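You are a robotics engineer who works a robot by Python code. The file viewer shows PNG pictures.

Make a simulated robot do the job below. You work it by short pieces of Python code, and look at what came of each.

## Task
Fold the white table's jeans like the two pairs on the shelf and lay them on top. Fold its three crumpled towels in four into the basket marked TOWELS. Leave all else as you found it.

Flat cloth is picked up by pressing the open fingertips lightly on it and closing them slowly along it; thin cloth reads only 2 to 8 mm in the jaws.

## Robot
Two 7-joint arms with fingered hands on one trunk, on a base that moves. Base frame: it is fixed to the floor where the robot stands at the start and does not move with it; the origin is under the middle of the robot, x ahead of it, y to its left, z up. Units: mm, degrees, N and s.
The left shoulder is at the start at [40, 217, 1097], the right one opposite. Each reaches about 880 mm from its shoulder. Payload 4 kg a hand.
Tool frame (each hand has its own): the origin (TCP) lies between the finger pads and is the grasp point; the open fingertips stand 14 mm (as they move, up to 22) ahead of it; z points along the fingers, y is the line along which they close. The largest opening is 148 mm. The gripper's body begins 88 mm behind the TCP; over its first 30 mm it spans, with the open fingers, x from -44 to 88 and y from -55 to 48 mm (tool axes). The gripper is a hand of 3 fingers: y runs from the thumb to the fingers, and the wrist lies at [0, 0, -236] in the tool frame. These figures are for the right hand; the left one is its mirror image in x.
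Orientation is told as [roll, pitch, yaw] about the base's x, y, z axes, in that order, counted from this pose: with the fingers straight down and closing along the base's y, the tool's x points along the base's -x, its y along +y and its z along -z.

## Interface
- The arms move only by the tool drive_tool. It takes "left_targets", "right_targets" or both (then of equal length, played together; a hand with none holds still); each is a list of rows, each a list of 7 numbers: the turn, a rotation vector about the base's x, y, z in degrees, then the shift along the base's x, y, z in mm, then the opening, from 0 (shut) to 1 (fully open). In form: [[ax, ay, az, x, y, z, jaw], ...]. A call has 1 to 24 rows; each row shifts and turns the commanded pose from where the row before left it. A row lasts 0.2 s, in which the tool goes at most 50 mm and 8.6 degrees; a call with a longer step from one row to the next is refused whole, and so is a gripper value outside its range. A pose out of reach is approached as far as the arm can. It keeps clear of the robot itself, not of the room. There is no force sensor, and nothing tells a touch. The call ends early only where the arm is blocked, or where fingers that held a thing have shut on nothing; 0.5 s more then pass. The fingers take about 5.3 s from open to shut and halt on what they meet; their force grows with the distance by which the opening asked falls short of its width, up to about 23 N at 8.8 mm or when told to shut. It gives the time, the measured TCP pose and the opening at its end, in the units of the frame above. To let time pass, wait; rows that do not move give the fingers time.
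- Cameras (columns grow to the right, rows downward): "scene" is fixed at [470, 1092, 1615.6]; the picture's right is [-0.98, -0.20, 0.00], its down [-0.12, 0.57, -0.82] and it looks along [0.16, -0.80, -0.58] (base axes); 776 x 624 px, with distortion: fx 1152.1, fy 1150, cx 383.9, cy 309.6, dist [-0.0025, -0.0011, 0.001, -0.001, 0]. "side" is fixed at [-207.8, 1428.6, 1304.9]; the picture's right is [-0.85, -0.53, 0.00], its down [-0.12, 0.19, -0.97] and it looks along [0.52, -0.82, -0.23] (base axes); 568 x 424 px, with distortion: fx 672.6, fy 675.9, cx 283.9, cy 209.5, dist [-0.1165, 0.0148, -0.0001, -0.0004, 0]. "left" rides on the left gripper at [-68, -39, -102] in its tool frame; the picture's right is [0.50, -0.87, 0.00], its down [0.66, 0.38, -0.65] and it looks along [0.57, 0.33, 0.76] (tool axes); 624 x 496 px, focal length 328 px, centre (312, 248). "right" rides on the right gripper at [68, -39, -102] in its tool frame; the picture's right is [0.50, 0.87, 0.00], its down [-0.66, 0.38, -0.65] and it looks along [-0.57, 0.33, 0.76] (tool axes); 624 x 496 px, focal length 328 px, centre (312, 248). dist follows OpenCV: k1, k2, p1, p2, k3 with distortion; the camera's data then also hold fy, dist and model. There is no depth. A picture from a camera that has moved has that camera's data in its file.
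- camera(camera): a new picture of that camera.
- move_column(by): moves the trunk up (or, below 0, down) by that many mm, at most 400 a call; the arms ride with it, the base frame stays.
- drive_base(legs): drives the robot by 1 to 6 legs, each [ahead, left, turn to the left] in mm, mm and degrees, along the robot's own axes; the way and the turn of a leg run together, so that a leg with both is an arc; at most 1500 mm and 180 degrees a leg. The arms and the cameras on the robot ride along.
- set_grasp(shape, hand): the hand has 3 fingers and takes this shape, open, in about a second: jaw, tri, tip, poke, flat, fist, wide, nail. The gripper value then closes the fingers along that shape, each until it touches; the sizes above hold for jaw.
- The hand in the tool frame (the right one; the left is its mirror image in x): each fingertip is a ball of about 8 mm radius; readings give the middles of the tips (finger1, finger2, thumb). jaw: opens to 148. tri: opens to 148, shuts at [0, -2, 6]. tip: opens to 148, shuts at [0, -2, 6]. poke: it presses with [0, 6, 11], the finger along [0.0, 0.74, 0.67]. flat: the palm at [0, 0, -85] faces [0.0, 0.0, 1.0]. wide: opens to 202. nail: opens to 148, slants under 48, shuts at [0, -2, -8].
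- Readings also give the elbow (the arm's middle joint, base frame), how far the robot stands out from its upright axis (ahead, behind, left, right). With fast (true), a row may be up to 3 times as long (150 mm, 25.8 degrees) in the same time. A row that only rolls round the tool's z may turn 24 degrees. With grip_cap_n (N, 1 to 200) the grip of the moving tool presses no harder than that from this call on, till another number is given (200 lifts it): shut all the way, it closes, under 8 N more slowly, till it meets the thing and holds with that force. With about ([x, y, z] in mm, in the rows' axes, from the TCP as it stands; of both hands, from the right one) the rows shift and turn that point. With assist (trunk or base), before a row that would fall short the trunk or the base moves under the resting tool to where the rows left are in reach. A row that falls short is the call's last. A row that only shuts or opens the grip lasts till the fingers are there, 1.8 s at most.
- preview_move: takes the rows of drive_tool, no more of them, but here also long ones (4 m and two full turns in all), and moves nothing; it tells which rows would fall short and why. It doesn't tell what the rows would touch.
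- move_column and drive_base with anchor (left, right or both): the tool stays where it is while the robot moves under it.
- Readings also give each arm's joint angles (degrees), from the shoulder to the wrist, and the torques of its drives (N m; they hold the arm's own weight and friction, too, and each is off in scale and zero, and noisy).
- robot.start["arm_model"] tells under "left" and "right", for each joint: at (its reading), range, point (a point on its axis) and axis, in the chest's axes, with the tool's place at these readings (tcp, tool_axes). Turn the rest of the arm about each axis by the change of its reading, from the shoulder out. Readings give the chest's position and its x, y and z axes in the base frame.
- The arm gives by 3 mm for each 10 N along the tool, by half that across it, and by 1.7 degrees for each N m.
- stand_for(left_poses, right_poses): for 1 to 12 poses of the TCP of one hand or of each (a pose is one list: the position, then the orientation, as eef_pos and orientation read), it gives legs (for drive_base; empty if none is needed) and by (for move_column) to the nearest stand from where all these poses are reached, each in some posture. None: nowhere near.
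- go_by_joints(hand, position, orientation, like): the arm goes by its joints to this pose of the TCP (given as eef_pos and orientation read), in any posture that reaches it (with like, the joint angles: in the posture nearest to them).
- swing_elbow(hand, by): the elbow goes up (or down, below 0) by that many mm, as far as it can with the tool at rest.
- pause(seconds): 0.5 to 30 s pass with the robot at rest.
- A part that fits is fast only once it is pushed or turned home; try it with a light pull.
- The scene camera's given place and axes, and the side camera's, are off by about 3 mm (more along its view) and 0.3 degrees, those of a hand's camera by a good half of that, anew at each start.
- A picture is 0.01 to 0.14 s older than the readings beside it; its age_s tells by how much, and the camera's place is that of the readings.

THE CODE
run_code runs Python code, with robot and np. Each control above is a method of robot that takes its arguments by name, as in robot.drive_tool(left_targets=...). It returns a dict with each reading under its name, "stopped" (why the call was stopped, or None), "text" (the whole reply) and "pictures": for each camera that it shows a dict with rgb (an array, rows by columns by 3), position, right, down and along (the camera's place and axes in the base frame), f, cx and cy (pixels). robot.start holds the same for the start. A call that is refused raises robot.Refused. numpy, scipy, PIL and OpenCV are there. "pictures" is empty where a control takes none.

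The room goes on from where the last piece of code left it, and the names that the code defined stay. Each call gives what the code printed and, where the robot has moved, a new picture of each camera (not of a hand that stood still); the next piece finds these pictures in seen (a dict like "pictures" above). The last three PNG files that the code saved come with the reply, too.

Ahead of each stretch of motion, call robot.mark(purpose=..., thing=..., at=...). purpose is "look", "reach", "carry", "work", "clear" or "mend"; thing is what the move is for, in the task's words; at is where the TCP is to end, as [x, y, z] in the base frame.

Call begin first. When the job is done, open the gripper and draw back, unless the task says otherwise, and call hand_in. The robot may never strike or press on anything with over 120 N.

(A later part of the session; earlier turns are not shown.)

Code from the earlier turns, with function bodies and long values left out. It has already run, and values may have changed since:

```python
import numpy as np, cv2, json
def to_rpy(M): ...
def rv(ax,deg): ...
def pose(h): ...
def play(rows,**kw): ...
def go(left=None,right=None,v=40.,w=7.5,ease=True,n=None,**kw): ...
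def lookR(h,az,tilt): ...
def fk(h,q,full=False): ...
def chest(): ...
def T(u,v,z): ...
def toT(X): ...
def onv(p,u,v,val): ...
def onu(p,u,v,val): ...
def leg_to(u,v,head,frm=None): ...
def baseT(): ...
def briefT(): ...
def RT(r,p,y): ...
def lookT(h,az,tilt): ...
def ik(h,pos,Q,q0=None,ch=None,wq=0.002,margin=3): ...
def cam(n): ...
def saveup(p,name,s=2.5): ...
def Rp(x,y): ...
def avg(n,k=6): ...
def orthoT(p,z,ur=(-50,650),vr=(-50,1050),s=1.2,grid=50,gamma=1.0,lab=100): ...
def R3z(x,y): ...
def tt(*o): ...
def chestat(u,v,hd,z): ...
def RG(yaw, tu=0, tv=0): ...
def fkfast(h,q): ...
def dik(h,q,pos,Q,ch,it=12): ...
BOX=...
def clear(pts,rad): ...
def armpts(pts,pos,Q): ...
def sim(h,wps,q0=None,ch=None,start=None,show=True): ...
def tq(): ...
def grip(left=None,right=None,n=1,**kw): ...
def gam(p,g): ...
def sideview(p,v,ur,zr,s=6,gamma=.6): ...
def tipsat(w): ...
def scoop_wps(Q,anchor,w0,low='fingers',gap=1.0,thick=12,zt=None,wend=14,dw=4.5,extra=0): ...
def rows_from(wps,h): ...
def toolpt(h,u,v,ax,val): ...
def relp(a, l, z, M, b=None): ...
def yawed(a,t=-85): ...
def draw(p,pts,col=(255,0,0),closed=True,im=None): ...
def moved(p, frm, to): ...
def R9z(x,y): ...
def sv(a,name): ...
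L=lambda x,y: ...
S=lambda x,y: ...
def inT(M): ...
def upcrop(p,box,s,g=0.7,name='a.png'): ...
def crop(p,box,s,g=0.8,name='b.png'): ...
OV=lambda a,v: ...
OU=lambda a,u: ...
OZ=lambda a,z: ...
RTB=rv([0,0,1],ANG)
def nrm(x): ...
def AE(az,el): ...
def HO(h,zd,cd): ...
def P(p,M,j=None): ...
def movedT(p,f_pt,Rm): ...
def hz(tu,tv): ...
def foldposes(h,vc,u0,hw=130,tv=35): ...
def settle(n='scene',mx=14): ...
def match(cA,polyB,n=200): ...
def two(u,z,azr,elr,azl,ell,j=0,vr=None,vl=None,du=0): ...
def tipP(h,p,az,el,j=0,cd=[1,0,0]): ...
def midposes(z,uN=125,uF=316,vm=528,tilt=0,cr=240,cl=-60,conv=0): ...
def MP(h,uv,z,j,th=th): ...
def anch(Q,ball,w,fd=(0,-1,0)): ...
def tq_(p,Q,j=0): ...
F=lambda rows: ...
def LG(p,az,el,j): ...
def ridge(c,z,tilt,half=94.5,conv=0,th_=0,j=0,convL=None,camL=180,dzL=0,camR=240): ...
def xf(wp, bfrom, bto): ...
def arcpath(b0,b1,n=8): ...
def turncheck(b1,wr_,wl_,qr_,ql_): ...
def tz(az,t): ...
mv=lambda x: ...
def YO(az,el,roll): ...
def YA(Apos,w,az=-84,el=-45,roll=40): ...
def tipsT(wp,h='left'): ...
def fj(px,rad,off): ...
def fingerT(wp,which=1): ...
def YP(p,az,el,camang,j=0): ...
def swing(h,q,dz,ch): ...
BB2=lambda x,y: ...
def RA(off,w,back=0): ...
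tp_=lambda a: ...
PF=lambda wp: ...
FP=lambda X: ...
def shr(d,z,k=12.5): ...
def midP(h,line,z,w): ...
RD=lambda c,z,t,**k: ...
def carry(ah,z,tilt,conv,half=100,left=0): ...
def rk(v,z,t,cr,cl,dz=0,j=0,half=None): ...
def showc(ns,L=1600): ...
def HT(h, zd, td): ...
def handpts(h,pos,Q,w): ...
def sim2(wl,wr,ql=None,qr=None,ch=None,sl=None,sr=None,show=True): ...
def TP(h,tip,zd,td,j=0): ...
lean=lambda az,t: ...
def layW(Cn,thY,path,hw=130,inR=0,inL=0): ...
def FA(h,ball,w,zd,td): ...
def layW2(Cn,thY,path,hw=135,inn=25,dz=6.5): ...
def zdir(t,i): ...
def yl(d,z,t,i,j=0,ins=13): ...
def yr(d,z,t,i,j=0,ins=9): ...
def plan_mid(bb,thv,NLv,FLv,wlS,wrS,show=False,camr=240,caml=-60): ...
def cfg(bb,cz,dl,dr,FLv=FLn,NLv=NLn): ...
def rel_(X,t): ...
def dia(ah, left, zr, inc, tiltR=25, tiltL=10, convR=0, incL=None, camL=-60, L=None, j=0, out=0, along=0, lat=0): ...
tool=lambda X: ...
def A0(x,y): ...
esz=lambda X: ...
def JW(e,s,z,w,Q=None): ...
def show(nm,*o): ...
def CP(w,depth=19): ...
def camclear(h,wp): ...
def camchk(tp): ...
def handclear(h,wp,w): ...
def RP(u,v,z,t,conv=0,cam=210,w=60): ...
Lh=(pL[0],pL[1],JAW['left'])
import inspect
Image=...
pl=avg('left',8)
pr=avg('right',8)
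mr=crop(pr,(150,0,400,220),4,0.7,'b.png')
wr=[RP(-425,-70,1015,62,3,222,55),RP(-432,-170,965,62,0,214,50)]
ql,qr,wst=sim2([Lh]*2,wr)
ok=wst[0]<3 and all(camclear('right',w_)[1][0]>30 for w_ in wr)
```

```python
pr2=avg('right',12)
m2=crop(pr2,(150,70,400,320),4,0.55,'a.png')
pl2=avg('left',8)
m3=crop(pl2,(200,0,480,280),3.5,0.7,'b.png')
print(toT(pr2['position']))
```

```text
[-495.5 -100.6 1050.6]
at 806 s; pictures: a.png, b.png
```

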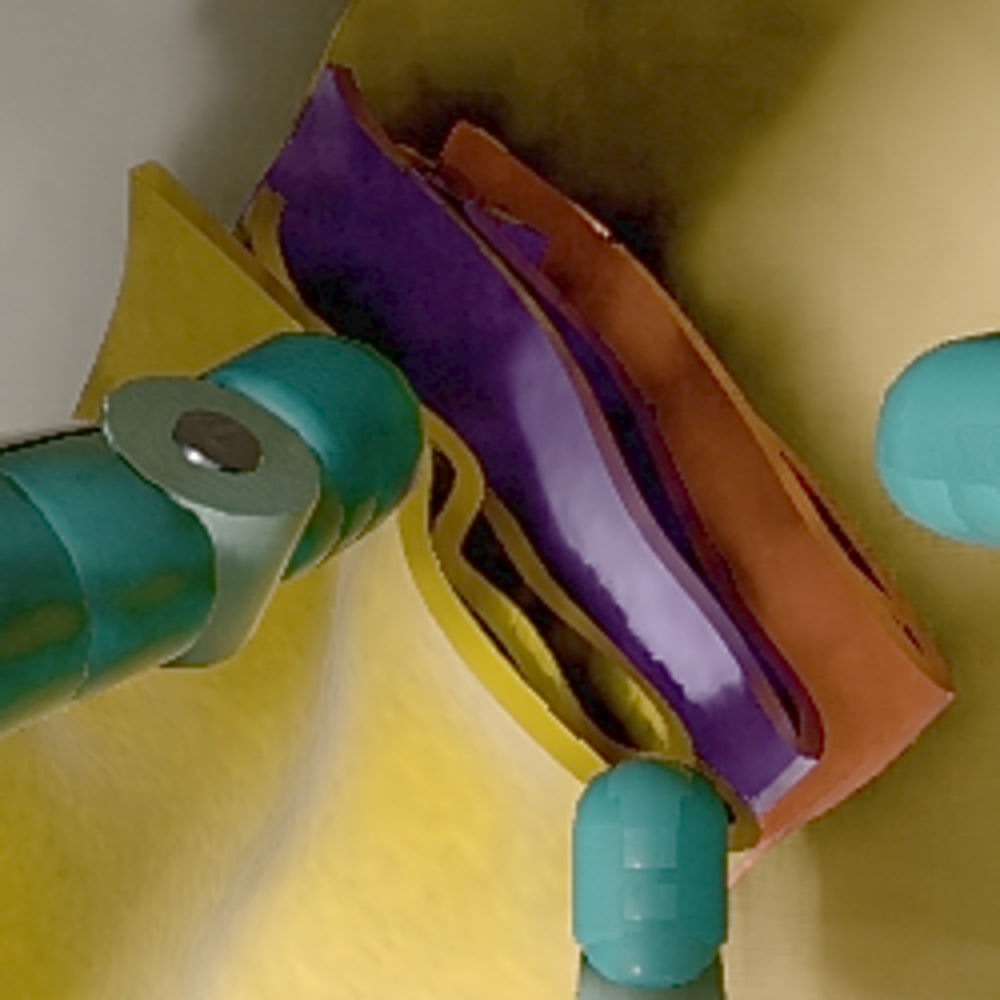

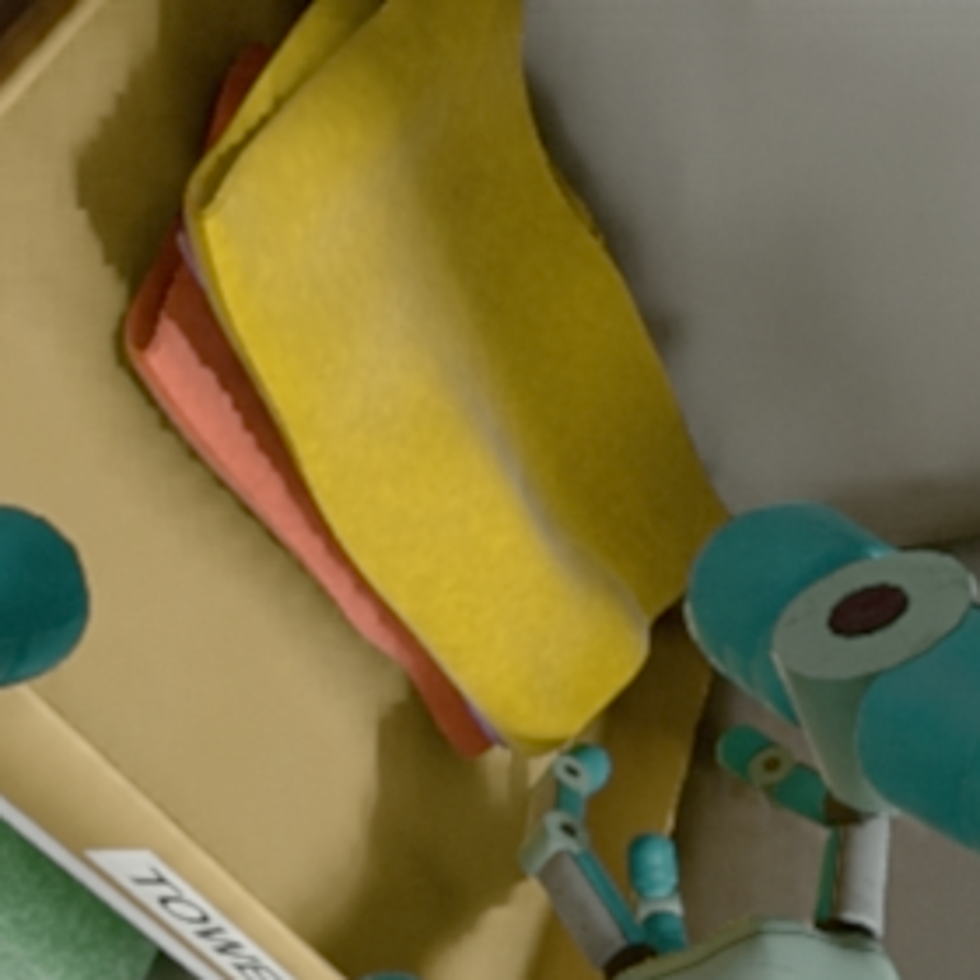

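```python
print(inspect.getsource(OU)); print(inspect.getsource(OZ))
pts={'top corner':(145,168),'top edge':(240,250),'top edge2':(315,320),'L1 a':(410,520),'L1 b':(440,610),'L1 c':(520,710),'L1 d':(590,770),
'low corner':(268,195),'low b':(262,240),'low c':(310,315),'L2 a':(432,420),'L2 b':(470,480),'L2 c':(445,545),'L2 d':(520,630),'L2 e':(580,730),'L3 a':(490,505),'L3 b':(560,600),'L3 c':(640,680),'L3 d':(685,750),
'purple corner':(338,68),'purple a':(410,170),'purple b':(530,310),'purple c':(630,500),'purple d':(760,660),'purple e':(810,760),'purple low corner':(470,205),'orange corner':(465,125),'orange front':(952,692)}
for k,(x,y) in pts.items():
    o=m2(x,y)
    print(k,[np.round(OU(*o,u) ,0) if True else 0 for u in (-385,-400,-412)])
```

```text
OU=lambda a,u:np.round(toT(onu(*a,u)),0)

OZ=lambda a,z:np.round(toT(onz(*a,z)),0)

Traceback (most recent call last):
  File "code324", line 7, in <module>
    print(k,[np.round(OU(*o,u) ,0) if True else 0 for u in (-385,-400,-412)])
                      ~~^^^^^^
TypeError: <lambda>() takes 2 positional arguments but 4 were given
at 806 s; pictures: none, as the robot has not moved
```

```python
for k,(x,y) in pts.items():
    o=m2(x,y)
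    print(k,[OU(o,u) for u in (-385,-400,-412)])
print(tt(m2(145,168),m3(722,510)))
print(tt(m2(338,68),mr(690,0)))
```

```text
top corner [array([-385., -317.,  968.]), array([-400., -287.,  979.]), array([-412., -264.,  988.])]
top edge [array([-385., -300.,  955.]), array([-400., -273.,  968.]), array([-412., -251.,  978.])]
top edge2 [array([-385., -285.,  945.]), array([-400., -260.,  959.]), array([-412., -240.,  971.])]
L1 a [array([-385., -237.,  943.]), array([-400., -219.,  958.]), array([-412., -204.,  969.])]
L1 b [array([-385., -218.,  945.]), array([-400., -202.,  959.]), array([-412., -190.,  971.])]
L1 c [array([-385., -200.,  938.]), array([-400., -187.,  953.]), array([-412., -176.,  966.])]
L1 d [array([-385., -190.,  930.]), array([-400., -178.,  946.]), array([-412., -168.,  959.])]
low corner [array([-385., -323.,  944.]), array([-400., -293.,  958.]), array([-412., -268.,  970.])]
low b [array([-385., -306.,  949.]), array([-400., -278.,  963.]), array([-412., -256.,  974.])]
low c [array([-385., -286.,  946.]), array([-400., -261.,  960.]), array([-412., -241.,  971.])]
L2 a [array([-385., -265.,  929.]), array([-400., -243.,  945.]), array([-412., -225.,  959.])]
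L2 b [array([-385., -250.,  927.]), array([-400., -230.,  944.]), array([-412., -214.,  957.])]
L2 c [array([-385., -233.,  938.]), array([-400., -215.,  954.]), array([-412., -201.,  966.])]
L2 d [array([-385., -216.,  931.]), array([-400., -201.,  947.]), array([-412., -188.,  960.])]
L2 e [array([-385., -197.,  928.]), array([-400., -184.,  945.]), array([-412., -174.,  958.])]
L3 a [array([-385., -245.,  925.]), array([-400., -225.,  942.]), array([-412., -210.,  956.])]
L3 b [array([-385., -224.,  920.]), array([-400., -208.,  937.]), array([-412., -194.,  952.])]
L3 c [array([-385., -209.,  910.]), array([-400., -194.,  929.]), array([-412., -182.,  945.])]
L3 d [array([-385., -195.,  908.]), array([-400., -182.,  928.]), array([-412., -172.,  943.])]
purple corner [array([-385., -394.,  907.]), array([-400., -354.,  927.]), array([-412., -322.,  942.])]
purple a [array([-385., -357.,  901.]), array([-400., -322.,  921.]), array([-412., -294.,  937.])]
purple b [array([-385., -313.,  887.]), array([-400., -285.,  909.]), array([-412., -261.,  927.])]
purple c [array([-385., -255.,  888.]), array([-400., -234.,  910.]), array([-412., -218.,  928.])]
purple d [array([-385., -217.,  877.]), array([-400., -201.,  900.]), array([-412., -188.,  919.])]
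purple e [array([-385., -194.,  879.]), array([-400., -181.,  902.]), array([-412., -171.,  921.])]
purple low corner [array([-385., -351.,  887.]), array([-400., -317.,  909.]), array([-412., -290.,  927.])]
orange corner [array([-385., -394.,  872.]), array([-400., -354.,  896.]), array([-412., -322.,  915.])]
orange front [array([-385., -215.,  819.]), array([-400., -199.,  850.]), array([-412., -187.,  875.])]
(array([-398.2, -289.7,  975.4]), [2.5, 2.5])
(array([-395.5, -354.5,  919.4]), [7.0, 7.0])
at 806 s; pictures: none, as the robot has not moved
```

```python
pr2=avg('right',24)
m4=crop(pr2,(170,80,290,200),8,0.45,'a.png')
print(handpts('right',*pose('right'),49)[0].round(0).tolist())
def projw(h,wp,X):
    s=1 if h=='right' else -1
    c=wp[0]+wp[1]@np.array([68*s,-39,-102.]); 
    r_=wp[1]@np.array([0.5,0.866*s,0]); d_=wp[1]@np.array([-0.66*s,0.38,-0.65]); a_=wp[1]@np.array([-0.57*s,0.33,0.76])
    D=T(*X)-c; return np.round([312+328*(D@r_)/(D@a_),248+328*(D@d_)/(D@a_)])
ROI=[(-398,-290,975),(-385,-290,935),(-385,-260,930),(-385,-320,930),(-400,-230,955),(-400,-165,930)]
for c in [(-432,-170,965,62,0,214),(-440,-170,945,52,-3,214),(-442,-200,940,55,-5,214),(-445,-215,945,65,-8,210),(-445,-150,935,60,-8,210)]:
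    w_=RP(*c,w=30); print(c,camclear('right',w_),handclear('right',w_,30),[projw('right',w_,X).tolist() for X in ROI]); print('   ',handpts('right',w_[0],w_[1],30)[0][[0,2,4,6,8,10]].round(0).tolist())
```

```text
[[-404.0, -167.0, 946.0], [-393.0, -147.0, 947.0], [-383.0, -115.0, 957.0], [-394.0, -88.0, 980.0], [-460.0, -169.0, 949.0], [-473.0, -150.0, 952.0], [-484.0, -118.0, 963.0], [-472.0, -90.0, 985.0], [-429.0, -191.0, 990.0], [-428.0, -182.0, 1011.0], [-427.0, -158.0, 1037.0], [-428.0, -121.0, 1042.0], [-496.0, -98.0, 1053.0], [-431.0, -73.0, 1017.0]]
(-432, -170, 965, 62, 0, 214) (array([-497., -100., 1051.]), (38, 'panel')) (16, 'panel') [[192.0, 119.0], [240.0, 154.0], [259.0, 183.0], [235.0, 131.0], [251.0, 191.0], [330.0, 287.0]]
    [[-413.0, -169.0, 951.0], [-390.0, -117.0, 961.0], [-453.0, -171.0, 953.0], [-478.0, -120.0, 966.0], [-430.0, -186.0, 982.0], [-428.0, -154.0, 1031.0]]
(-440, -170, 945, 52, -3, 214) (array([-500., -114., 1044.]), (35, 'panel')) (13, 'panel') [[111.0, 122.0], [175.0, 155.0], [200.0, 187.0], [166.0, 129.0], [191.0, 200.0], [291.0, 296.0]]
    [[-421.0, -168.0, 931.0], [-396.0, -119.0, 949.0], [-461.0, -168.0, 934.0], [-483.0, -119.0, 957.0], [-439.0, -189.0, 959.0], [-434.0, -166.0, 1012.0]]
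(-442, -200, 940, 55, -5, 214) (array([-498., -137., 1037.]), (37, 'panel')) (15, 'panel') [[124.0, 163.0], [189.0, 194.0], [215.0, 229.0], [180.0, 165.0], [206.0, 248.0], [314.0, 359.0]]
    [[-424.0, -199.0, 925.0], [-396.0, -150.0, 940.0], [-463.0, -198.0, 929.0], [-484.0, -147.0, 950.0], [-441.0, -218.0, 955.0], [-434.0, -193.0, 1007.0]]
(-445, -215, 945, 65, -8, 210) (array([-498., -132., 1027.]), (37, 'panel')) (15, 'panel') [[167.0, 202.0], [226.0, 231.0], [248.0, 265.0], [221.0, 206.0], [233.0, 282.0], [338.0, 405.0]]
    [[-426.0, -218.0, 931.0], [-395.0, -169.0, 938.0], [-466.0, -213.0, 933.0], [-482.0, -158.0, 944.0], [-446.0, -230.0, 963.0], [-439.0, -196.0, 1010.0]]
(-445, -150, 935, 60, -8, 210) (array([-498.,  -74., 1024.]), (37, 'panel')) (15, 'panel') [[113.0, 137.0], [173.0, 170.0], [192.0, 195.0], [170.0, 151.0], [173.0, 197.0], [258.0, 283.0]]
    [[-426.0, -152.0, 921.0], [-395.0, -104.0, 932.0], [-466.0, -147.0, 924.0], [-482.0, -93.0, 939.0], [-446.0, -167.0, 952.0], [-439.0, -137.0, 1001.0]]
at 806 s; pictures: a.png
```

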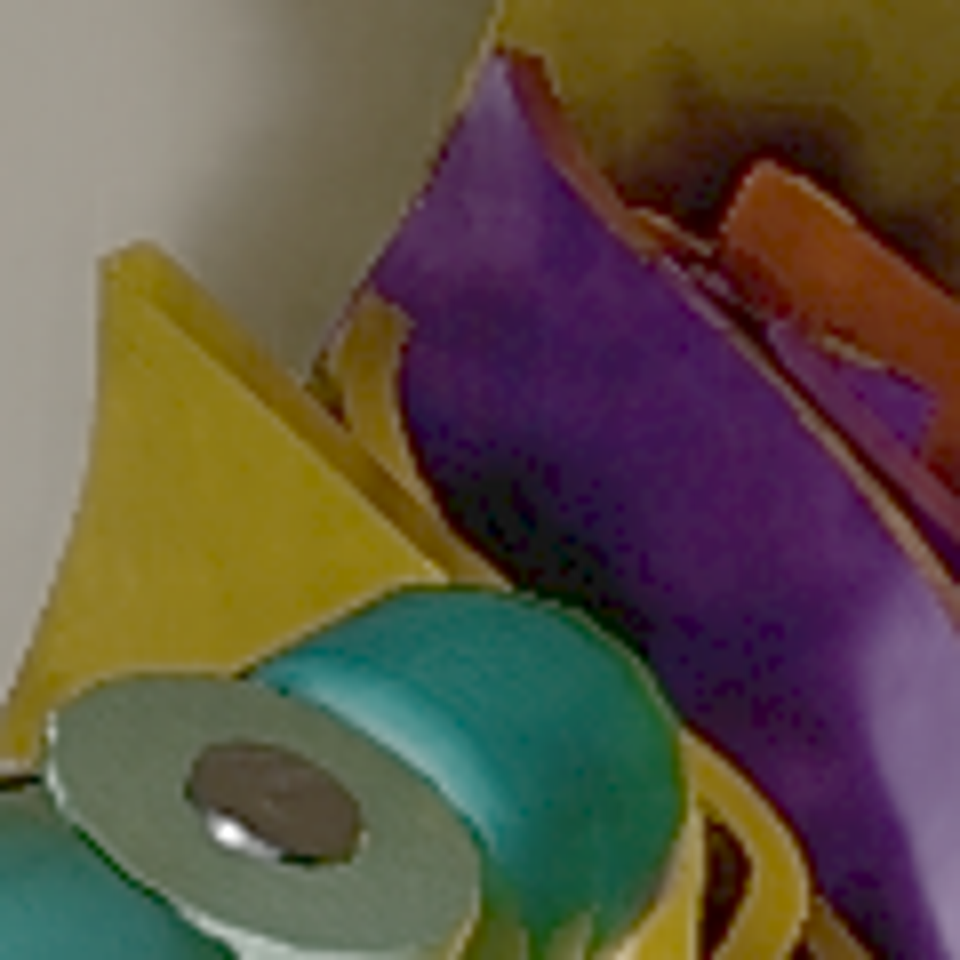

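```python
print(BOX)
def fingerchain(h,wp,w):
    p_,r_=handpts(h,wp[0],wp[1],w); out=[];rr=[]
    for f in range(3):
        q=p_[4*f:4*f+4]; r=r_[4*f:4*f+4]
        for i in range(3):
            for s in np.linspace(0,1,6): out.append(q[i]+(q[i+1]-q[i])*s); rr.append(r[i]+(r[i+1]-r[i])*s)
    out.append(p_[13]); rr.append(45)
    return np.array(out),np.array(rr),p_[12]
def pileclear(p,r):
    bs=[((-403,-180),(-320,-160),(870,945)),((-403,-180),(-320,-195),(870,962)),((-403,-180),(-320,-255),(870,980)),((-425,-175),(-360,-175),(870,920))]
    m=1e9
    for b in bs:
        b=np.array(b); d=np.linalg.norm(np.maximum(0,np.maximum(b[:,0]-p[:,None,:].reshape(-1,3),p-b[:,1])),axis=1)-r; m=min(m,d.min())
    return m
R2=np.array([(-390,-295,940),(-388,-270,935),(-388,-245,930),(-380,-300,922),(-395,-295,965)],float)
res=[]
rng=np.random.default_rng(0)
for i in range(9000):
    c=(rng.uniform(-450,-390),rng.uniform(-230,-110),rng.uniform(915,985),rng.uniform(50,85),rng.uniform(-12,12),rng.uniform(180,215),rng.choice([30,50,70]))
    w_=RP(*c); cc=camclear('right',w_)
    if cc[1][0]<36: continue
    if handclear('right',w_,c[6])[0]<13: continue
    p_,r_,_=fingerchain('right',w_,c[6])
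    if pileclear(p_,r_)<8: continue
    C_=cc[0]; vis=1e9
    for X in R2:
        d=nrm(X-C_); t=(p_-C_)@d; dist=np.linalg.norm(p_-C_-t[:,None]*d,axis=1)-r_; vis=min(vis,dist[t>20].min())
    if vis<2: continue
    D=R2[1]-C_; res.append((abs(D[0])/max(1,abs(D[2])),np.round(c).tolist(),C_.tolist(),round(vis,1),projw('right',w_,R2[1]).tolist()))
res.sort(key=lambda x:-x[0])
for r in res[:14]: print(r)
```

```text
{'up1': ((-560, 550), (-420, -45), (1229, 1500)), 'mid1': ((-560, 550), (-420, -45), (848, 867)), 'pink': ((-100, 110), (-330, -110), (866, 1035)), 'green': ((250, 460), (-330, -110), (866, 1035)), 'panel': ((-593, -535), (-420, -38), (0, 2000)), 'panel0': ((530, 555), (-420, -38), (0, 2000)), 'up2': ((-1660, -593), (-420, -40), (1229, 1500)), 'mid2': ((-1660, -593), (-420, -40), (856, 876)), 'table': ((0, 580), (0, 983), (770, 799)), 'wall': ((600, 700), (-400, 1500), (0, 2500)), 'stack2': ((-1100, -850), (-350, -135), (875, 990)), 'back': ((-1660, 550), (-460, -385), (0, 2000)), 'cab': ((-1900, -1260), (260, 1270), (0, 950)), 'stub': ((-1900, -810), (1460, 1580), (0, 2500)), 'trayF': ((-530, -135), (-56, -43), (866, 920)), 'trayL': ((-145, -135), (-380, -43), (866, 920)), 'trayR': ((-530, -518), (-380, -43), (866, 920)), 'trayB': ((-530, -135), (-380, -370), (866, 920))}
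(np.float64(2.0816326530612246), [-398.0, -155.0, 965.0, 79.0, 8.0, 182.0, 70.0], [-490.0, -67.0, 984.0], np.float64(22.2), [324.0, 113.0])
(np.float64(2.0555555555555554), [-406.0, -134.0, 967.0, 76.0, 8.0, 181.0, 70.0], [-499.0, -48.0, 989.0], np.float64(27.4), [310.0, 109.0])
(np.float64(1.7741935483870968), [-404.0, -137.0, 952.0, 59.0, 9.0, 181.0, 30.0], [-498.0, -62.0, 997.0], np.float64(17.0), [232.0, 113.0])
(np.float64(1.7666666666666666), [-412.0, -152.0, 969.0, 82.0, 3.0, 189.0, 30.0], [-494.0, -57.0, 995.0], np.float64(4.9), [333.0, 150.0])
(np.float64(1.7377049180327868), [-403.0, -146.0, 945.0, 67.0, 9.0, 193.0, 70.0], [-494.0, -71.0, 996.0], np.float64(21.4), [255.0, 102.0])
(np.float64(1.703125), [-413.0, -159.0, 967.0, 77.0, 3.0, 187.0, 70.0], [-497.0, -67.0, 999.0], np.float64(20.0), [316.0, 151.0])
(np.float64(1.6923076923076923), [-430.0, -148.0, 978.0, 80.0, -5.0, 181.0, 50.0], [-498.0, -41.0, 1000.0], np.float64(7.2), [337.0, 191.0])
(np.float64(1.6666666666666667), [-400.0, -136.0, 979.0, 81.0, 9.0, 184.0, 30.0], [-493.0, -50.0, 998.0], np.float64(20.1), [344.0, 101.0])
(np.float64(1.6417910447761195), [-414.0, -176.0, 977.0, 77.0, 3.0, 182.0, 70.0], [-498.0, -82.0, 1002.0], np.float64(11.8), [340.0, 163.0])
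(np.float64(1.6271186440677967), [-416.0, -152.0, 969.0, 80.0, -6.0, 185.0, 70.0], [-484.0, -45.0, 994.0], np.float64(19.1), [324.0, 178.0])
(np.float64(1.625), [-399.0, -140.0, 953.0, 71.0, 11.0, 194.0, 30.0], [-492.0, -65.0, 999.0], np.float64(26.0), [279.0, 88.0])
(np.float64(1.621212121212121), [-406.0, -147.0, 971.0, 73.0, 7.0, 183.0, 50.0], [-495.0, -60.0, 1001.0], np.float64(19.8), [311.0, 121.0])
(np.float64(1.6), [-398.0, -137.0, 952.0, 68.0, 11.0, 192.0, 70.0], [-492.0, -63.0, 1000.0], np.float64(28.0), [265.0, 84.0])
(np.float64(1.5970149253731343), [-413.0, -134.0, 956.0, 74.0, 4.0, 196.0, 50.0], [-495.0, -46.0, 1002.0], np.float64(19.3), [283.0, 129.0])
at 806 s; pictures: none, as the robot has not moved
```

```python
wr=[RP(-420,-148,962,65,3,205,60),RP(-402,-140,950,70,8,190,60)]
ql,qr,wst=sim2([Lh]*2,wr); print(wst)
for w_ in wr:
    p_,r_,_=fingerchain('right',w_,60); print(camclear('right',w_),handclear('right',w_,60),round(pileclear(p_,r_),1))
if wst[0]<3 and all(camclear('right',w_)[1][0]>34 and handclear('right',w_,60)[0]>10 for w_ in wr):
    robot.mark(purpose='mend',thing='yellow towel (straighten its raised corner)',at=list(map(float,wr[-1][0])))
    go(right=wr,v=14,w=6); briefT()
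    pr3=avg('right',16); m5=crop(pr3,(150,20,420,260),4,0.5,'a.png')
```

```text
L [-190.   13. 1062.] [ 135   38 -125  136 -159   78   90] 0.0  R [-420. -148.  962.] [ 121   10 -143   97 -163   53  118] 4.9 (48, 'trayF') gap 121
 L [-190.   13. 1062.] [ 135   38 -125  136 -159   78   90] 0.0  R [-402. -140.  950.] [ 121   12 -140   97 -163   52  130] 60.9 (27, 'trayF') gap 124
[ 60.9  27.  121.2]
(array([-496.,  -73., 1033.]), (39, 'panel')) (16, 'panel') 7.0
(array([-493.,  -60.,  994.]), (42, 'panel')) (11, 'trayF') 13.6
at 806 s; pictures: none, as the robot has not moved
```

```python
print([ (j['range']) for j in robot.start['arm_model']['right']['joints']] if 'joints' in robot.start['arm_model']['right'] else robot.start['arm_model']['right'].keys())
res=[]
for i in range(14000):
    c=(rng.uniform(-450,-385),rng.uniform(-200,-110),rng.uniform(915,985),rng.uniform(50,85),rng.uniform(-12,18),rng.uniform(200,225),rng.choice([30,50,70]))
    w_=RP(*c); cc=camclear('right',w_)
    if cc[1][0]<36: continue
    if handclear('right',w_,c[6])[0]<13: continue
    p_,r_,_=fingerchain('right',w_,c[6])
    if pileclear(p_,r_)<8: continue
    C_=cc[0]; vis=1e9
    for X in R2:
        d=nrm(X-C_); t=(p_-C_)@d; dist=np.linalg.norm(p_-C_-t[:,None]*d,axis=1)-r_; vis=min(vis,dist[t>20].min())
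    if vis<2: continue
    D=R2[1]-C_; res.append((round(abs(D[0])/max(1,abs(D[2])),2),np.round(c).tolist(),C_.tolist(),round(vis,1),projw('right',w_,R2[1]).tolist()))
res.sort(key=lambda x:-x[0])
k=0
for r in res[:70]:
    ql,qr,wst=sim2([Lh],[RP(*r[1])],show=False)
    if wst[0]<2: print(r,qr.round(0),wst); k+=1
    if k>9: break
```

```text
dict_keys(['at', 'range', 'point', 'axis', 'slides', 'tcp', 'tool_axes'])
(np.float64(1.49), [-421.0, -139.0, 928.0, 59.0, 3.0, 206.0, 30.0], [-497.0, -72.0, 1008.0], np.float64(11.5), [191.0, 115.0]) [ 104.   22. -116.   97. -163.   67.   85.] [  0.1  25.  123.5]
(np.float64(1.47), [-398.0, -131.0, 940.0, 58.0, 17.0, 204.0, 70.0], [-497.0, -85.0, 1009.0], np.float64(31.2), [218.0, 28.0]) [  96.   30. -101.   98. -157.   55.   73.] [  0.   36.  135.2]
(np.float64(1.45), [-414.0, -149.0, 928.0, 52.0, 6.0, 203.0, 70.0], [-497.0, -94.0, 1010.0], np.float64(4.9), [174.0, 109.0]) [  99.   24. -104.   90. -151.   66.   69.] [  0.  36. 126.]
(np.float64(1.44), [-396.0, -148.0, 938.0, 55.0, 14.0, 200.0, 70.0], [-492.0, -98.0, 1007.0], np.float64(21.7), [209.0, 61.0]) [  96.   26. -100.   92. -152.   58.   72.] [  0.   40.  129.3]
(np.float64(1.33), [-393.0, -128.0, 942.0, 55.0, 14.0, 200.0, 30.0], [-489.0, -77.0, 1011.0], np.float64(33.0), [204.0, 35.0]) [  97.   28. -100.   97. -154.   61.   74.] [  0.   44.  128.3]
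(np.float64(1.32), [-417.0, -128.0, 946.0, 58.0, 5.0, 200.0, 30.0], [-499.0, -62.0, 1019.0], np.float64(15.6), [211.0, 106.0]) [ 100.   26. -105.   99. -163.   72.   79.] [  0.  46. 125.]
(np.float64(1.32), [-403.0, -147.0, 935.0, 50.0, 16.0, 211.0, 70.0], [-496.0, -112.0, 1017.0], np.float64(24.7), [191.0, 37.0]) [  99.   27. -103.   89. -139.   52.   56.] [  0.1  30.  137.2]
(np.float64(1.3), [-411.0, -144.0, 939.0, 63.0, 2.0, 203.0, 70.0], [-487.0, -70.0, 1011.0], np.float64(9.3), [225.0, 119.0]) [ 119.    9. -141.   97. -163.   56.  119.] [  0.2  29.  110. ]
(np.float64(1.28), [-402.0, -126.0, 946.0, 50.0, 15.0, 203.0, 50.0], [-498.0, -84.0, 1021.0], np.float64(28.9), [189.0, 37.0]) [  99.   28. -100.   95. -143.   59.   65.] [  0.   45.  132.2]
(np.float64(1.25), [-400.0, -145.0, 948.0, 59.0, 12.0, 203.0, 30.0], [-492.0, -89.0, 1018.0], np.float64(25.9), [236.0, 70.0]) [  97.   27. -102.   95. -160.   61.   74.] [  0.   43.  129.8]
at 806 s; pictures: none, as the robot has not moved
```

```python
wr=[RP(-420,-146,955,59,5,208,60),RP(-403,-142,936,55,12,202,60)]
ql,qr,wst=sim2([Lh]*2,wr); print(wst)
for w_ in wr:
    p_,r_,_=fingerchain('right',w_,60); print(camclear('right',w_),handclear('right',w_,60),round(pileclear(p_,r_),1))
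if wst[0]<3 and all(camclear('right',w_)[1][0]>34 and handclear('right',w_,60)[0]>10 for w_ in wr):
    robot.mark(purpose='mend',thing='yellow towel (straighten its raised corner)',at=list(map(float,wr[-1][0])))
    go(right=wr,v=14,w=6); briefT()
    pr3=avg('right',16); m5=crop(pr3,(130,0,380,240),4,0.5,'a.png')
```

```text
L [-190.   13. 1062.] [ 135   38 -125  136 -159   78   90] 0.0  R [-420. -146.  955.] [ 101   25 -106   95 -161   68   71] 0.0 (52, 'trayF') gap 128
 L [-190.   13. 1062.] [ 135   38 -125  136 -159   78   90] 0.0  R [-403. -142.  936.] [  97   27 -102   94 -154   60   72] 0.0 (38, 'trayF') gap 138
[  0.   38.  128.3]
(array([-498.,  -83., 1036.]), (37, 'panel')) (15, 'panel') 12.6
(array([-495.,  -90., 1009.]), (40, 'panel')) (17, 'panel') 10.3
left T [-190.3   12.7 1062.3] rpyT [-63.3   3.9  -7.2] open 73.0 elbowT [  94.7  279.9 1280. ] q [136.1, 37.8, -124.7, 136.3, -158.8, 78.3, 90.2]
right T [-402.7 -142.   935.9] rpyT [-55.  -13.1   5.6] open 58.9 elbowT [-688.4  196.9 1107. ] q [96.7, 27.3, -100.8, 95.1, -154.8, 61.6, 72.1]
baseT [-315.8  561.7  -92.5] chest z 1072.4 t 807.8 stopped None
at 808 s; pictures: scene, right, side, a.png
```

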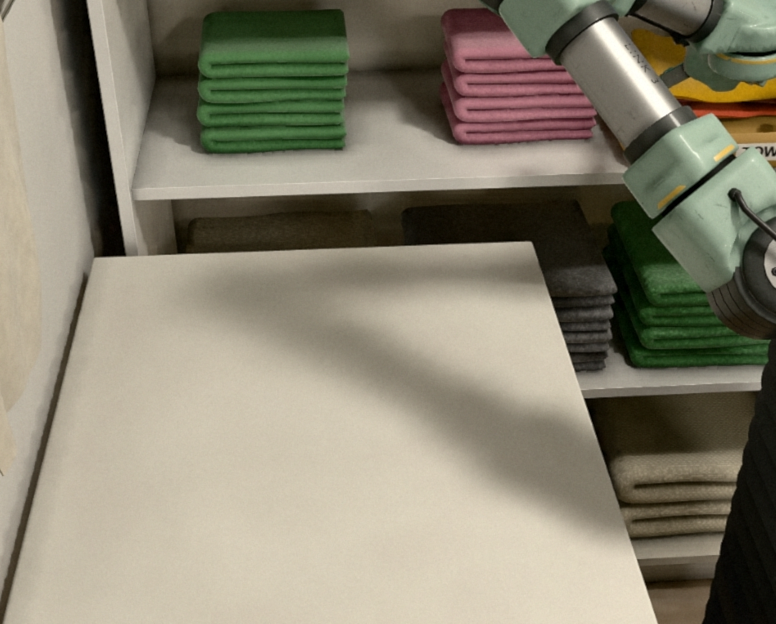

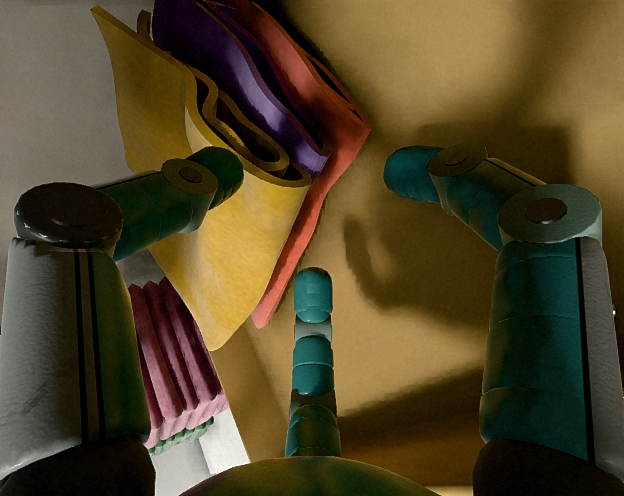

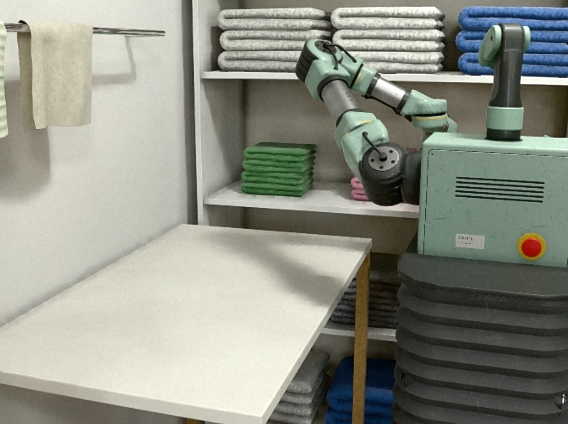

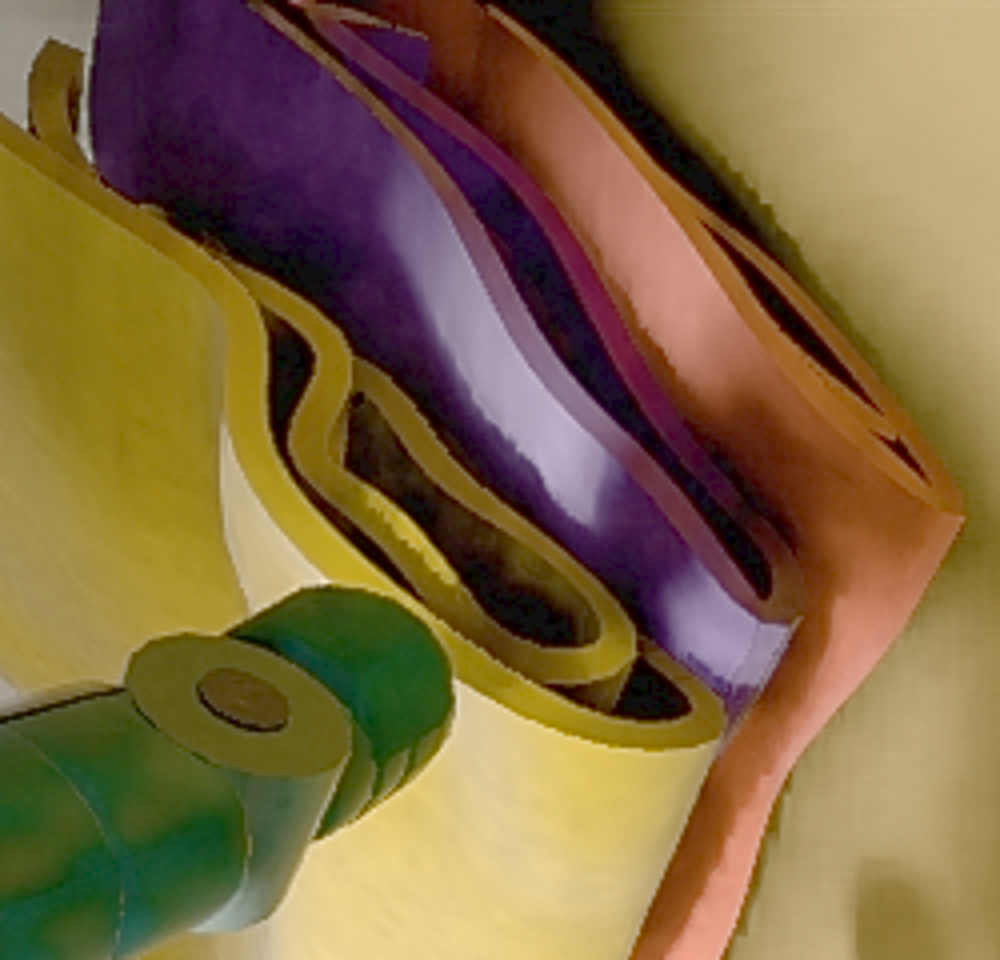

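```python
pr3=avg('right',30)
m6=crop(pr3,(85,0,245,160),6.5,0.45,'a.png')
print('top corner',tt(m6(75,45),m2(145,168)))
print('L2 corner',tt(m5(60,45),m2(268,195)))
print('L2 dip',tt(m5(335,360),m2(470,480)))
print('L2 crest',tt(m5(305,450),m2(445,545)))
print('purple fold',tt(m5(795,615),m2(815,757)))
print('orange FR',tt(m5(962,515),m2(952,692)))
Bf=m2
for c in [(365,378),(420,440),(500,520),(600,600),(620,650)]:
    print('L3',c,match(m5(*c),[(480,495),(490,505),(560,600),(640,680),(685,750)]))
for c in [(110,185),(225,270),(250,400),(310,530),(400,610)]:
    print('L1',c,match(m5(*c),[(145,168),(240,250),(315,320),(400,420),(410,520),(440,610),(520,710),(590,770)]))
print('outer fold',[OU(m5(720,725),u) for u in (-390,-400)],tt(m5(720,725),mr(792,445)))
```

```text
top corner (array([-401.5, -285.6,  979.6]), [0.5, 0.5])
L2 corner (array([-397.4, -298.7,  955.1]), [0.4, 0.4])
L2 dip (array([-397.1, -234. ,  940.3]), [0.0, 0.0])
L2 crest (array([-394.5, -221.1,  948.3]), [0.3, 0.3])
purple fold (array([-400.8, -181.9,  901.2]), [0.5, 0.5])
orange FR (array([-413.1, -185.9,  877.6]), [0.0, 0.0])
L3 (365, 378) (array([-392.6, -237.3,  934.4]), [0.2, 0.2])
L3 (420, 440) (array([-394.4, -222.9,  933. ]), [0.0, 0.0])
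L3 (500, 520) (array([-396.9, -205.1,  930.4]), [0.0, 0.0])
L3 (600, 600) (array([-393.8, -194.2,  920.7]), [0.0, 0.0])
L3 (620, 650) (array([-396.5, -184. ,  923.9]), [0.6, 0.6])
L1 (110, 185) (array([-394.6, -272. ,  956. ]), [0.0, 0.0])
L1 (225, 270) (array([-388.5, -265.6,  942.9]), [0.0, 0.0])
L1 (250, 400) (array([-396.1, -227.1,  953. ]), [0.0, 0.0])
L1 (310, 530) (array([-392.8, -208.7,  951.8]), [0.0, 0.0])
L1 (400, 610) (array([-391.4, -196.7,  945.3]), [0.0, 0.0])
outer fold [array([-390., -176.,  911.]), array([-400., -167.,  921.])] (array([-397.8, -169.6,  919.1]), [0.8, 0.8])
at 808 s; pictures: a.png
```

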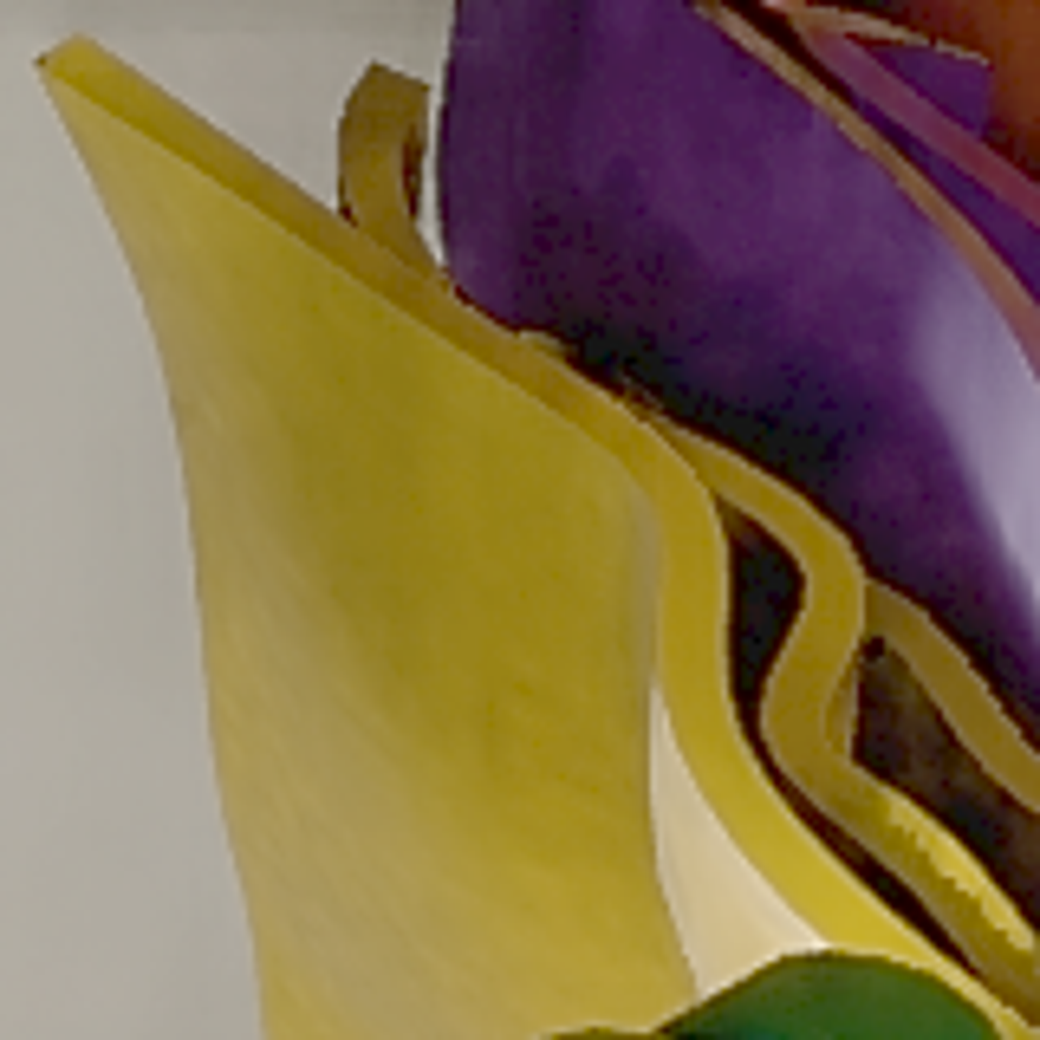

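```python
print(tt(m6(540,338),m4(322,368)))
for z in (915,925,935,945): print(z,OZ(m6(540,338),z),OZ(m4(322,368),z))
# brighten the dark gap
a=np.asarray(pr3['rgb']).astype(float); g=(255*(a/255)**0.33).clip(0,255).astype(np.uint8)
Image.fromarray(g[20:110,140:240]).resize((1000,900),Image.BICUBIC).save('a.png')
pl3=avg('left',12); m7=crop(pl3,(200,0,440,240),4,0.6,'b.png')
ps3=avg('scene',12); m8=crop(ps3,(616,0,776,140),6,0.7,'c.png')
```

```text
(array([-348.6, -363.9,  924. ]), [6.6, 6.6])
915 [-329. -386.  915.] [-343. -388.  915.]
925 [-346. -354.  925.] [-354. -367.  925.]
935 [-364. -322.  935.] [-365. -346.  935.]
945 [-382. -290.  945.] [-377. -325.  945.]
at 808 s; pictures: a.png, b.png, c.png
```

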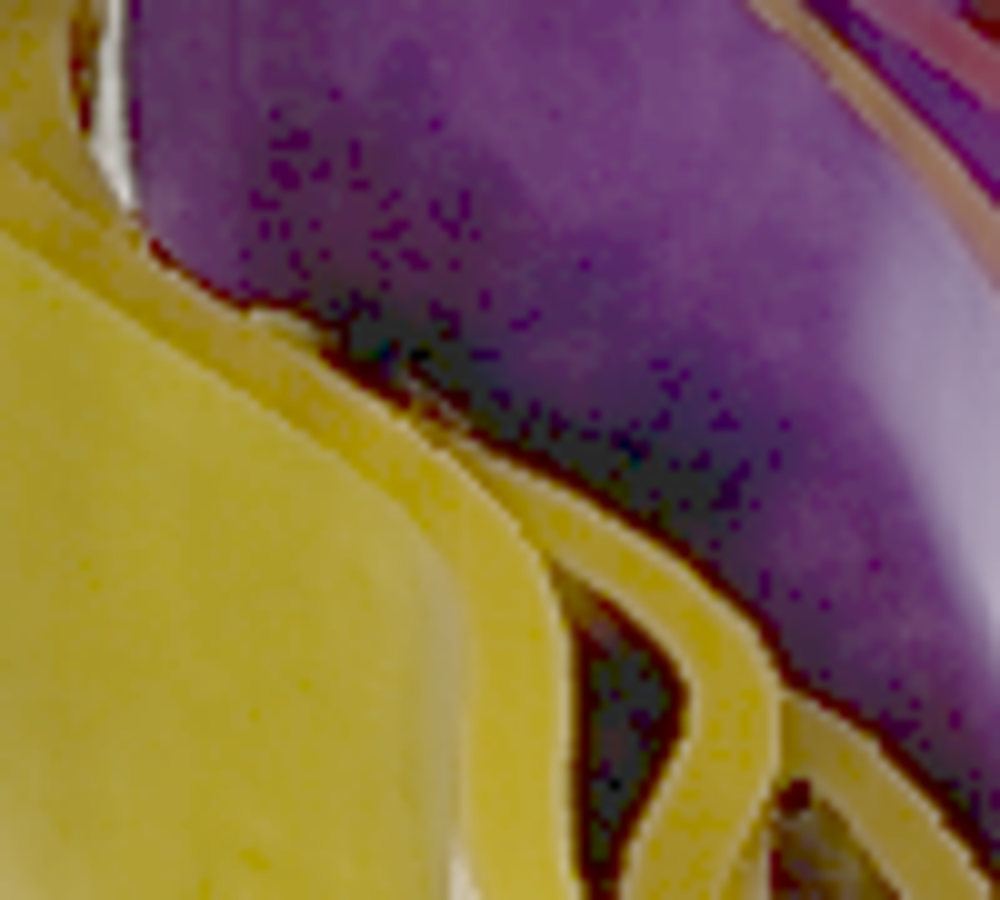

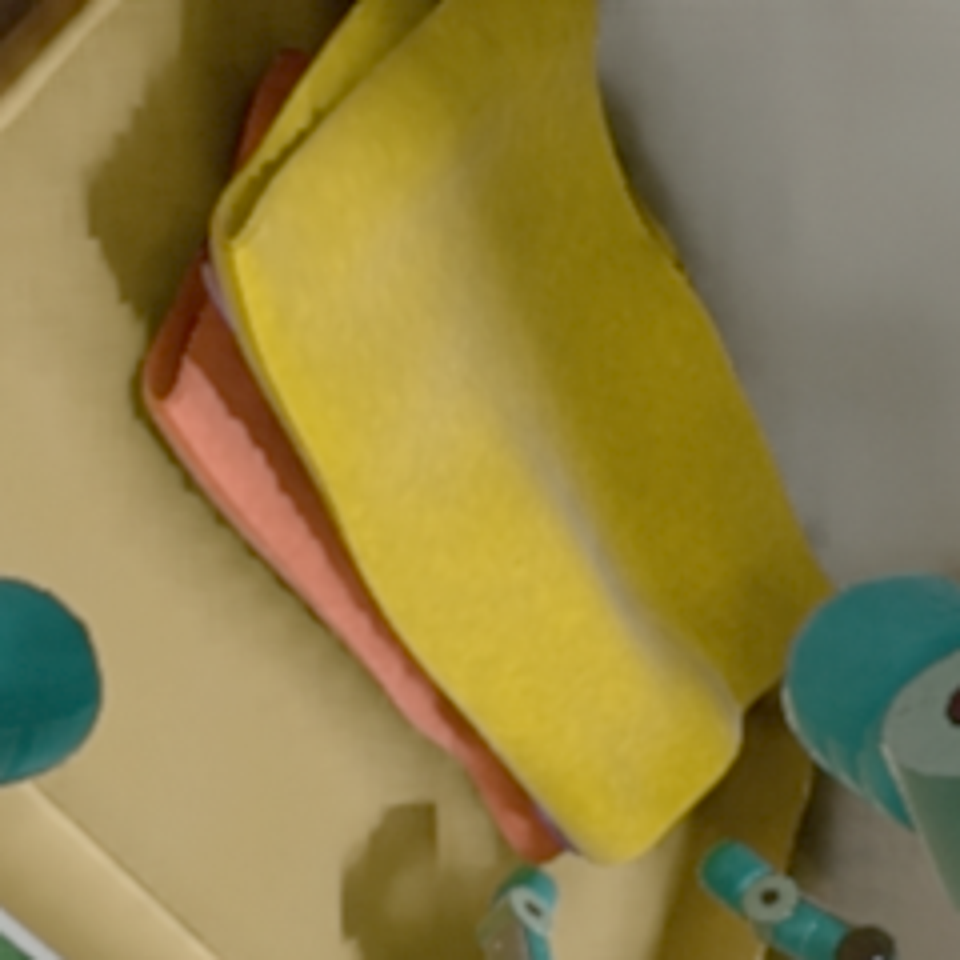

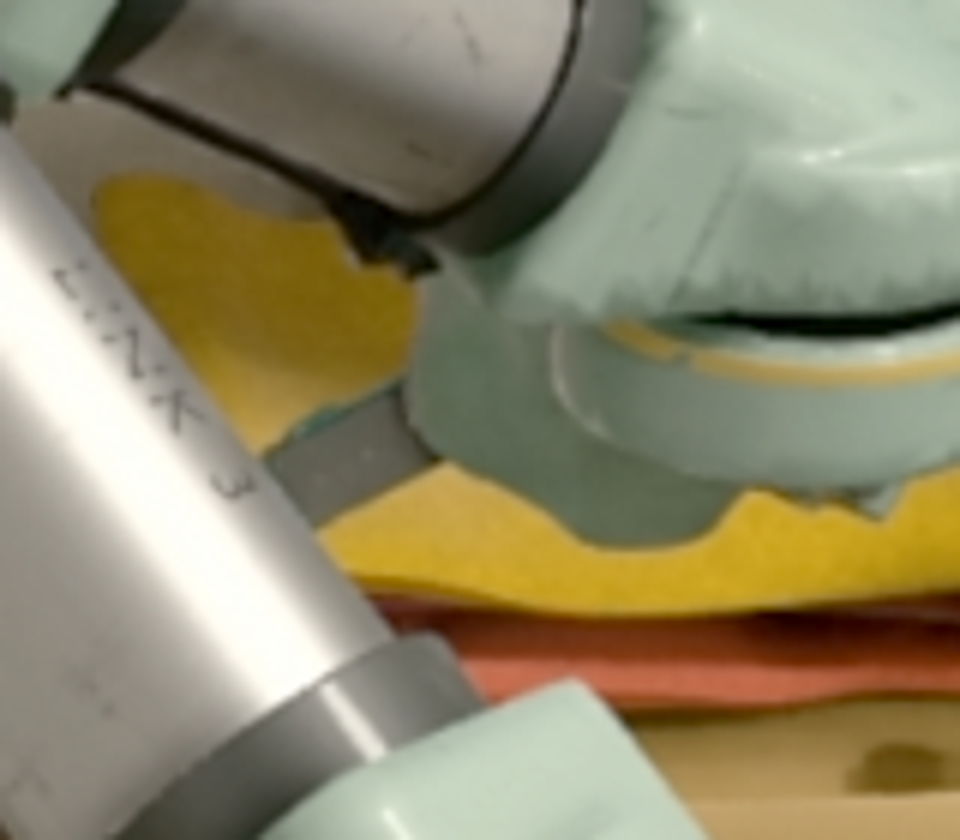

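```python
def LP(u,v,z,t,conv=0,cam=-30,w=60):
    Rr=rv(RTB@np.array([1,0,0.]),-t); return P((u,v,z),Rr@HO('left',hz(-conv,0),AE(cam,0)),w/148)
wl=[LP(-203,-70,1005,60,5,-30,55),LP(-215,-138,940,60,3,-30,55)]
wr=[RP(-406,-133,938,57,10,203,55),RP(-409,-124,941,60,8,205,55)]
ql,qr,wst=sim2(wl,wr); print(wst)
cc=camchk(list(zip(wr,wl))); print(cc)
print([handclear('left',w_,55) for w_ in wl],[handclear('right',w_,55) for w_ in wr])
print([projw('right',wr[-1],X).tolist() for X in R2])
print(handpts('left',wl[-1][0],wl[-1][1],55)[0].round(0).tolist())
# the later poses
wl2=[LP(-215,-160,930,60,3,-30,55),LP(-215,-187,930,60,3,-30,55),LP(-185,-168,948,58,3,-30,0),LP(-185,-168,938,54,3,-30,45)]
a_,b_,w3=sim2(wl2,[wr[-1]]*4,ql=ql,qr=qr); print(w3,[(camclear('left',w_)[1],handclear('left',w_,w_[2]*148)) for w_ in wl2])
```

```text
L [-203.  -70. 1005.] [ 124   31 -126  118 -160   71   89] 0.0  R [-406. -133.  938.] [  97   27 -102   97 -160   65   74] 0.1 (38, 'trayF') gap 105
 L [-215. -138.  940.] [ 113   24 -128  102 -163   65   92] 0.1  R [-409. -124.  941.] [ 111   21 -125  101 -163   58   98] 0.2 (35, 'trayF') gap 75
[ 0.2 35.  75.3]
[('r', (40, 'panel')), ('l', (119, 'pink')), ('r', (41, 'panel')), ('l', (56, 'pink'))]
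[(58, 'trayF'), (10, 'trayL')] [(17, 'trayF'), (9, 'trayF')]
[[198.0, 49.0], [215.0, 74.0], [233.0, 99.0], [219.0, 65.0], [158.0, 29.0]]
[[-185.0, -136.0, 921.0], [-172.0, -117.0, 923.0], [-161.0, -87.0, 935.0], [-172.0, -59.0, 959.0], [-246.0, -133.0, 922.0], [-257.0, -113.0, 926.0], [-264.0, -82.0, 938.0], [-250.0, -56.0, 961.0], [-215.0, -161.0, 968.0], [-214.0, -152.0, 989.0], [-213.0, -129.0, 1014.0], [-211.0, -91.0, 1019.0], [-142.0, -70.0, 1024.0], [-209.0, -43.0, 995.0]]
 L [-215. -160.  930.] [ 110   23 -127   96 -162   61   91] 0.0  R [-409. -124.  941.] [ 111   21 -125  101 -163   58   98] 0.2 (25, 'trayF') gap 80
 L [-215. -187.  930.] [ 109   22 -127   89 -158   56   89] 0.0  R [-409. -124.  941.] [ 111   21 -125  101 -163   58   98] 0.2 (30, 'trayF') gap 86
 L [-185. -168.  948.] [ 113   27 -128   95 -154   56   86] 0.0  R [-409. -124.  941.] [ 111   21 -125  101 -163   58   98] 0.2 (38, 'trayF') gap 108
 L [-185. -168.  938.] [ 113   26 -128   92 -146   53   82] 0.0  R [-409. -124.  941.] [ 111   21 -125  101 -163   58   98] 0.2 (38, 'trayF') gap 114
[ 0.2 25.  80.5] [((45, 'pink'), (5, 'trayL')), ((42, 'pink'), (5, 'trayL')), ((13, 'pink'), (-8, 'pink')), ((12, 'pink'), (-10, 'pink'))]
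at 808 s; pictures: none, as the robot has not moved
```

```python
wl=[LP(-203,-70,1005,60,0,-30,55),LP(-214,-140,940,59,-8,-30,55)]
wr=[RP(-405,-135,938,55,11,203,55),RP(-408,-128,940,56,10,204,55)]
ql,qr,wst=sim2(wl,wr); print(wst)
cc=camchk(list(zip(wr,wl))); print(cc)
print([handclear('left',w_,55) for w_ in wl],[handclear('right',w_,55) for w_ in wr])
print([projw('right',wr[-1],X).tolist() for X in R2])
print(handpts('left',wl[-1][0],wl[-1][1],55)[0].round(0).tolist())
wl2=[LP(-214,-160,930,60,-8,-30,55),LP(-214,-187,930,60,-8,-30,55),LP(-186,-168,948,62,-8,-30,0),LP(-186,-168,938,60,-8,-30,45)]
a_,b_,w3=sim2(wl2,[wr[-1]]*4,ql=ql,qr=qr); print(w3,[(camclear('left',w_),handclear('left',w_,w_[2]*148)) for w_ in wl2])
```

```text
L [-203.  -70. 1005.] [ 125   27 -127  117 -158   77   90] 0.0  R [-405. -135.  938.] [  97   27 -102   96 -155   63   72] 0.0 (41, 'trayF') gap 102
 L [-214. -140.  940.] [ 114   16 -130   98 -157   76   88] 0.0  R [-408. -128.  940.] [  98   27 -103   98 -158   65   73] 0.0 (36, 'trayF') gap 71
[ 0.  36.  70.7]
[('r', (40, 'panel')), ('l', (127, 'pink')), ('r', (39, 'panel')), ('l', (75, 'pink'))]
[(59, 'trayF'), (19, 'trayL')] [(17, 'panel'), (13, 'trayF')]
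[[180.0, 40.0], [200.0, 68.0], [222.0, 94.0], [203.0, 56.0], [136.0, 22.0]]
[[-183.0, -132.0, 924.0], [-173.0, -112.0, 928.0], [-169.0, -80.0, 941.0], [-186.0, -56.0, 964.0], [-244.0, -140.0, 919.0], [-258.0, -122.0, 922.0], [-271.0, -92.0, 934.0], [-264.0, -65.0, 959.0], [-213.0, -163.0, 967.0], [-216.0, -155.0, 989.0], [-221.0, -132.0, 1014.0], [-225.0, -95.0, 1019.0], [-161.0, -63.0, 1032.0], [-229.0, -47.0, 996.0]]
 L [-214. -160.  930.] [ 111   16 -130   93 -159   74   88] 0.0  R [-408. -128.  940.] [  98   27 -103   98 -158   65   73] 0.0 (24, 'trayF') gap 74
 L [-214. -187.  930.] [ 109   15 -129   85 -156   69   85] 0.0  R [-408. -128.  940.] [  98   27 -103   98 -158   65   73] 0.0 (30, 'trayF') gap 77
 L [-186. -168.  948.] [ 113   19 -130   94 -160   72   88] 0.0  R [-408. -128.  940.] [  98   27 -103   98 -158   65   73] 0.0 (34, 'trayF') gap 92
 L [-186. -168.  938.] [ 112   19 -130   93 -158   71   87] 0.0  R [-408. -128.  940.] [  98   27 -103   98 -158   65   73] 0.0 (33, 'trayF') gap 104
[ 0. 24. 74.] [((array([-161.,  -84., 1019.]), (66, 'pink')), (14, 'trayL')), ((array([-161., -111., 1019.]), (61, 'pink')), (14, 'trayL')), ((array([-133.,  -89., 1035.]), (39, 'pink')), (19, 'pink')), ((array([-133.,  -92., 1027.]), (38, 'pink')), (-1, 'trayL'))]
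at 808 s; pictures: none, as the robot has not moved
```

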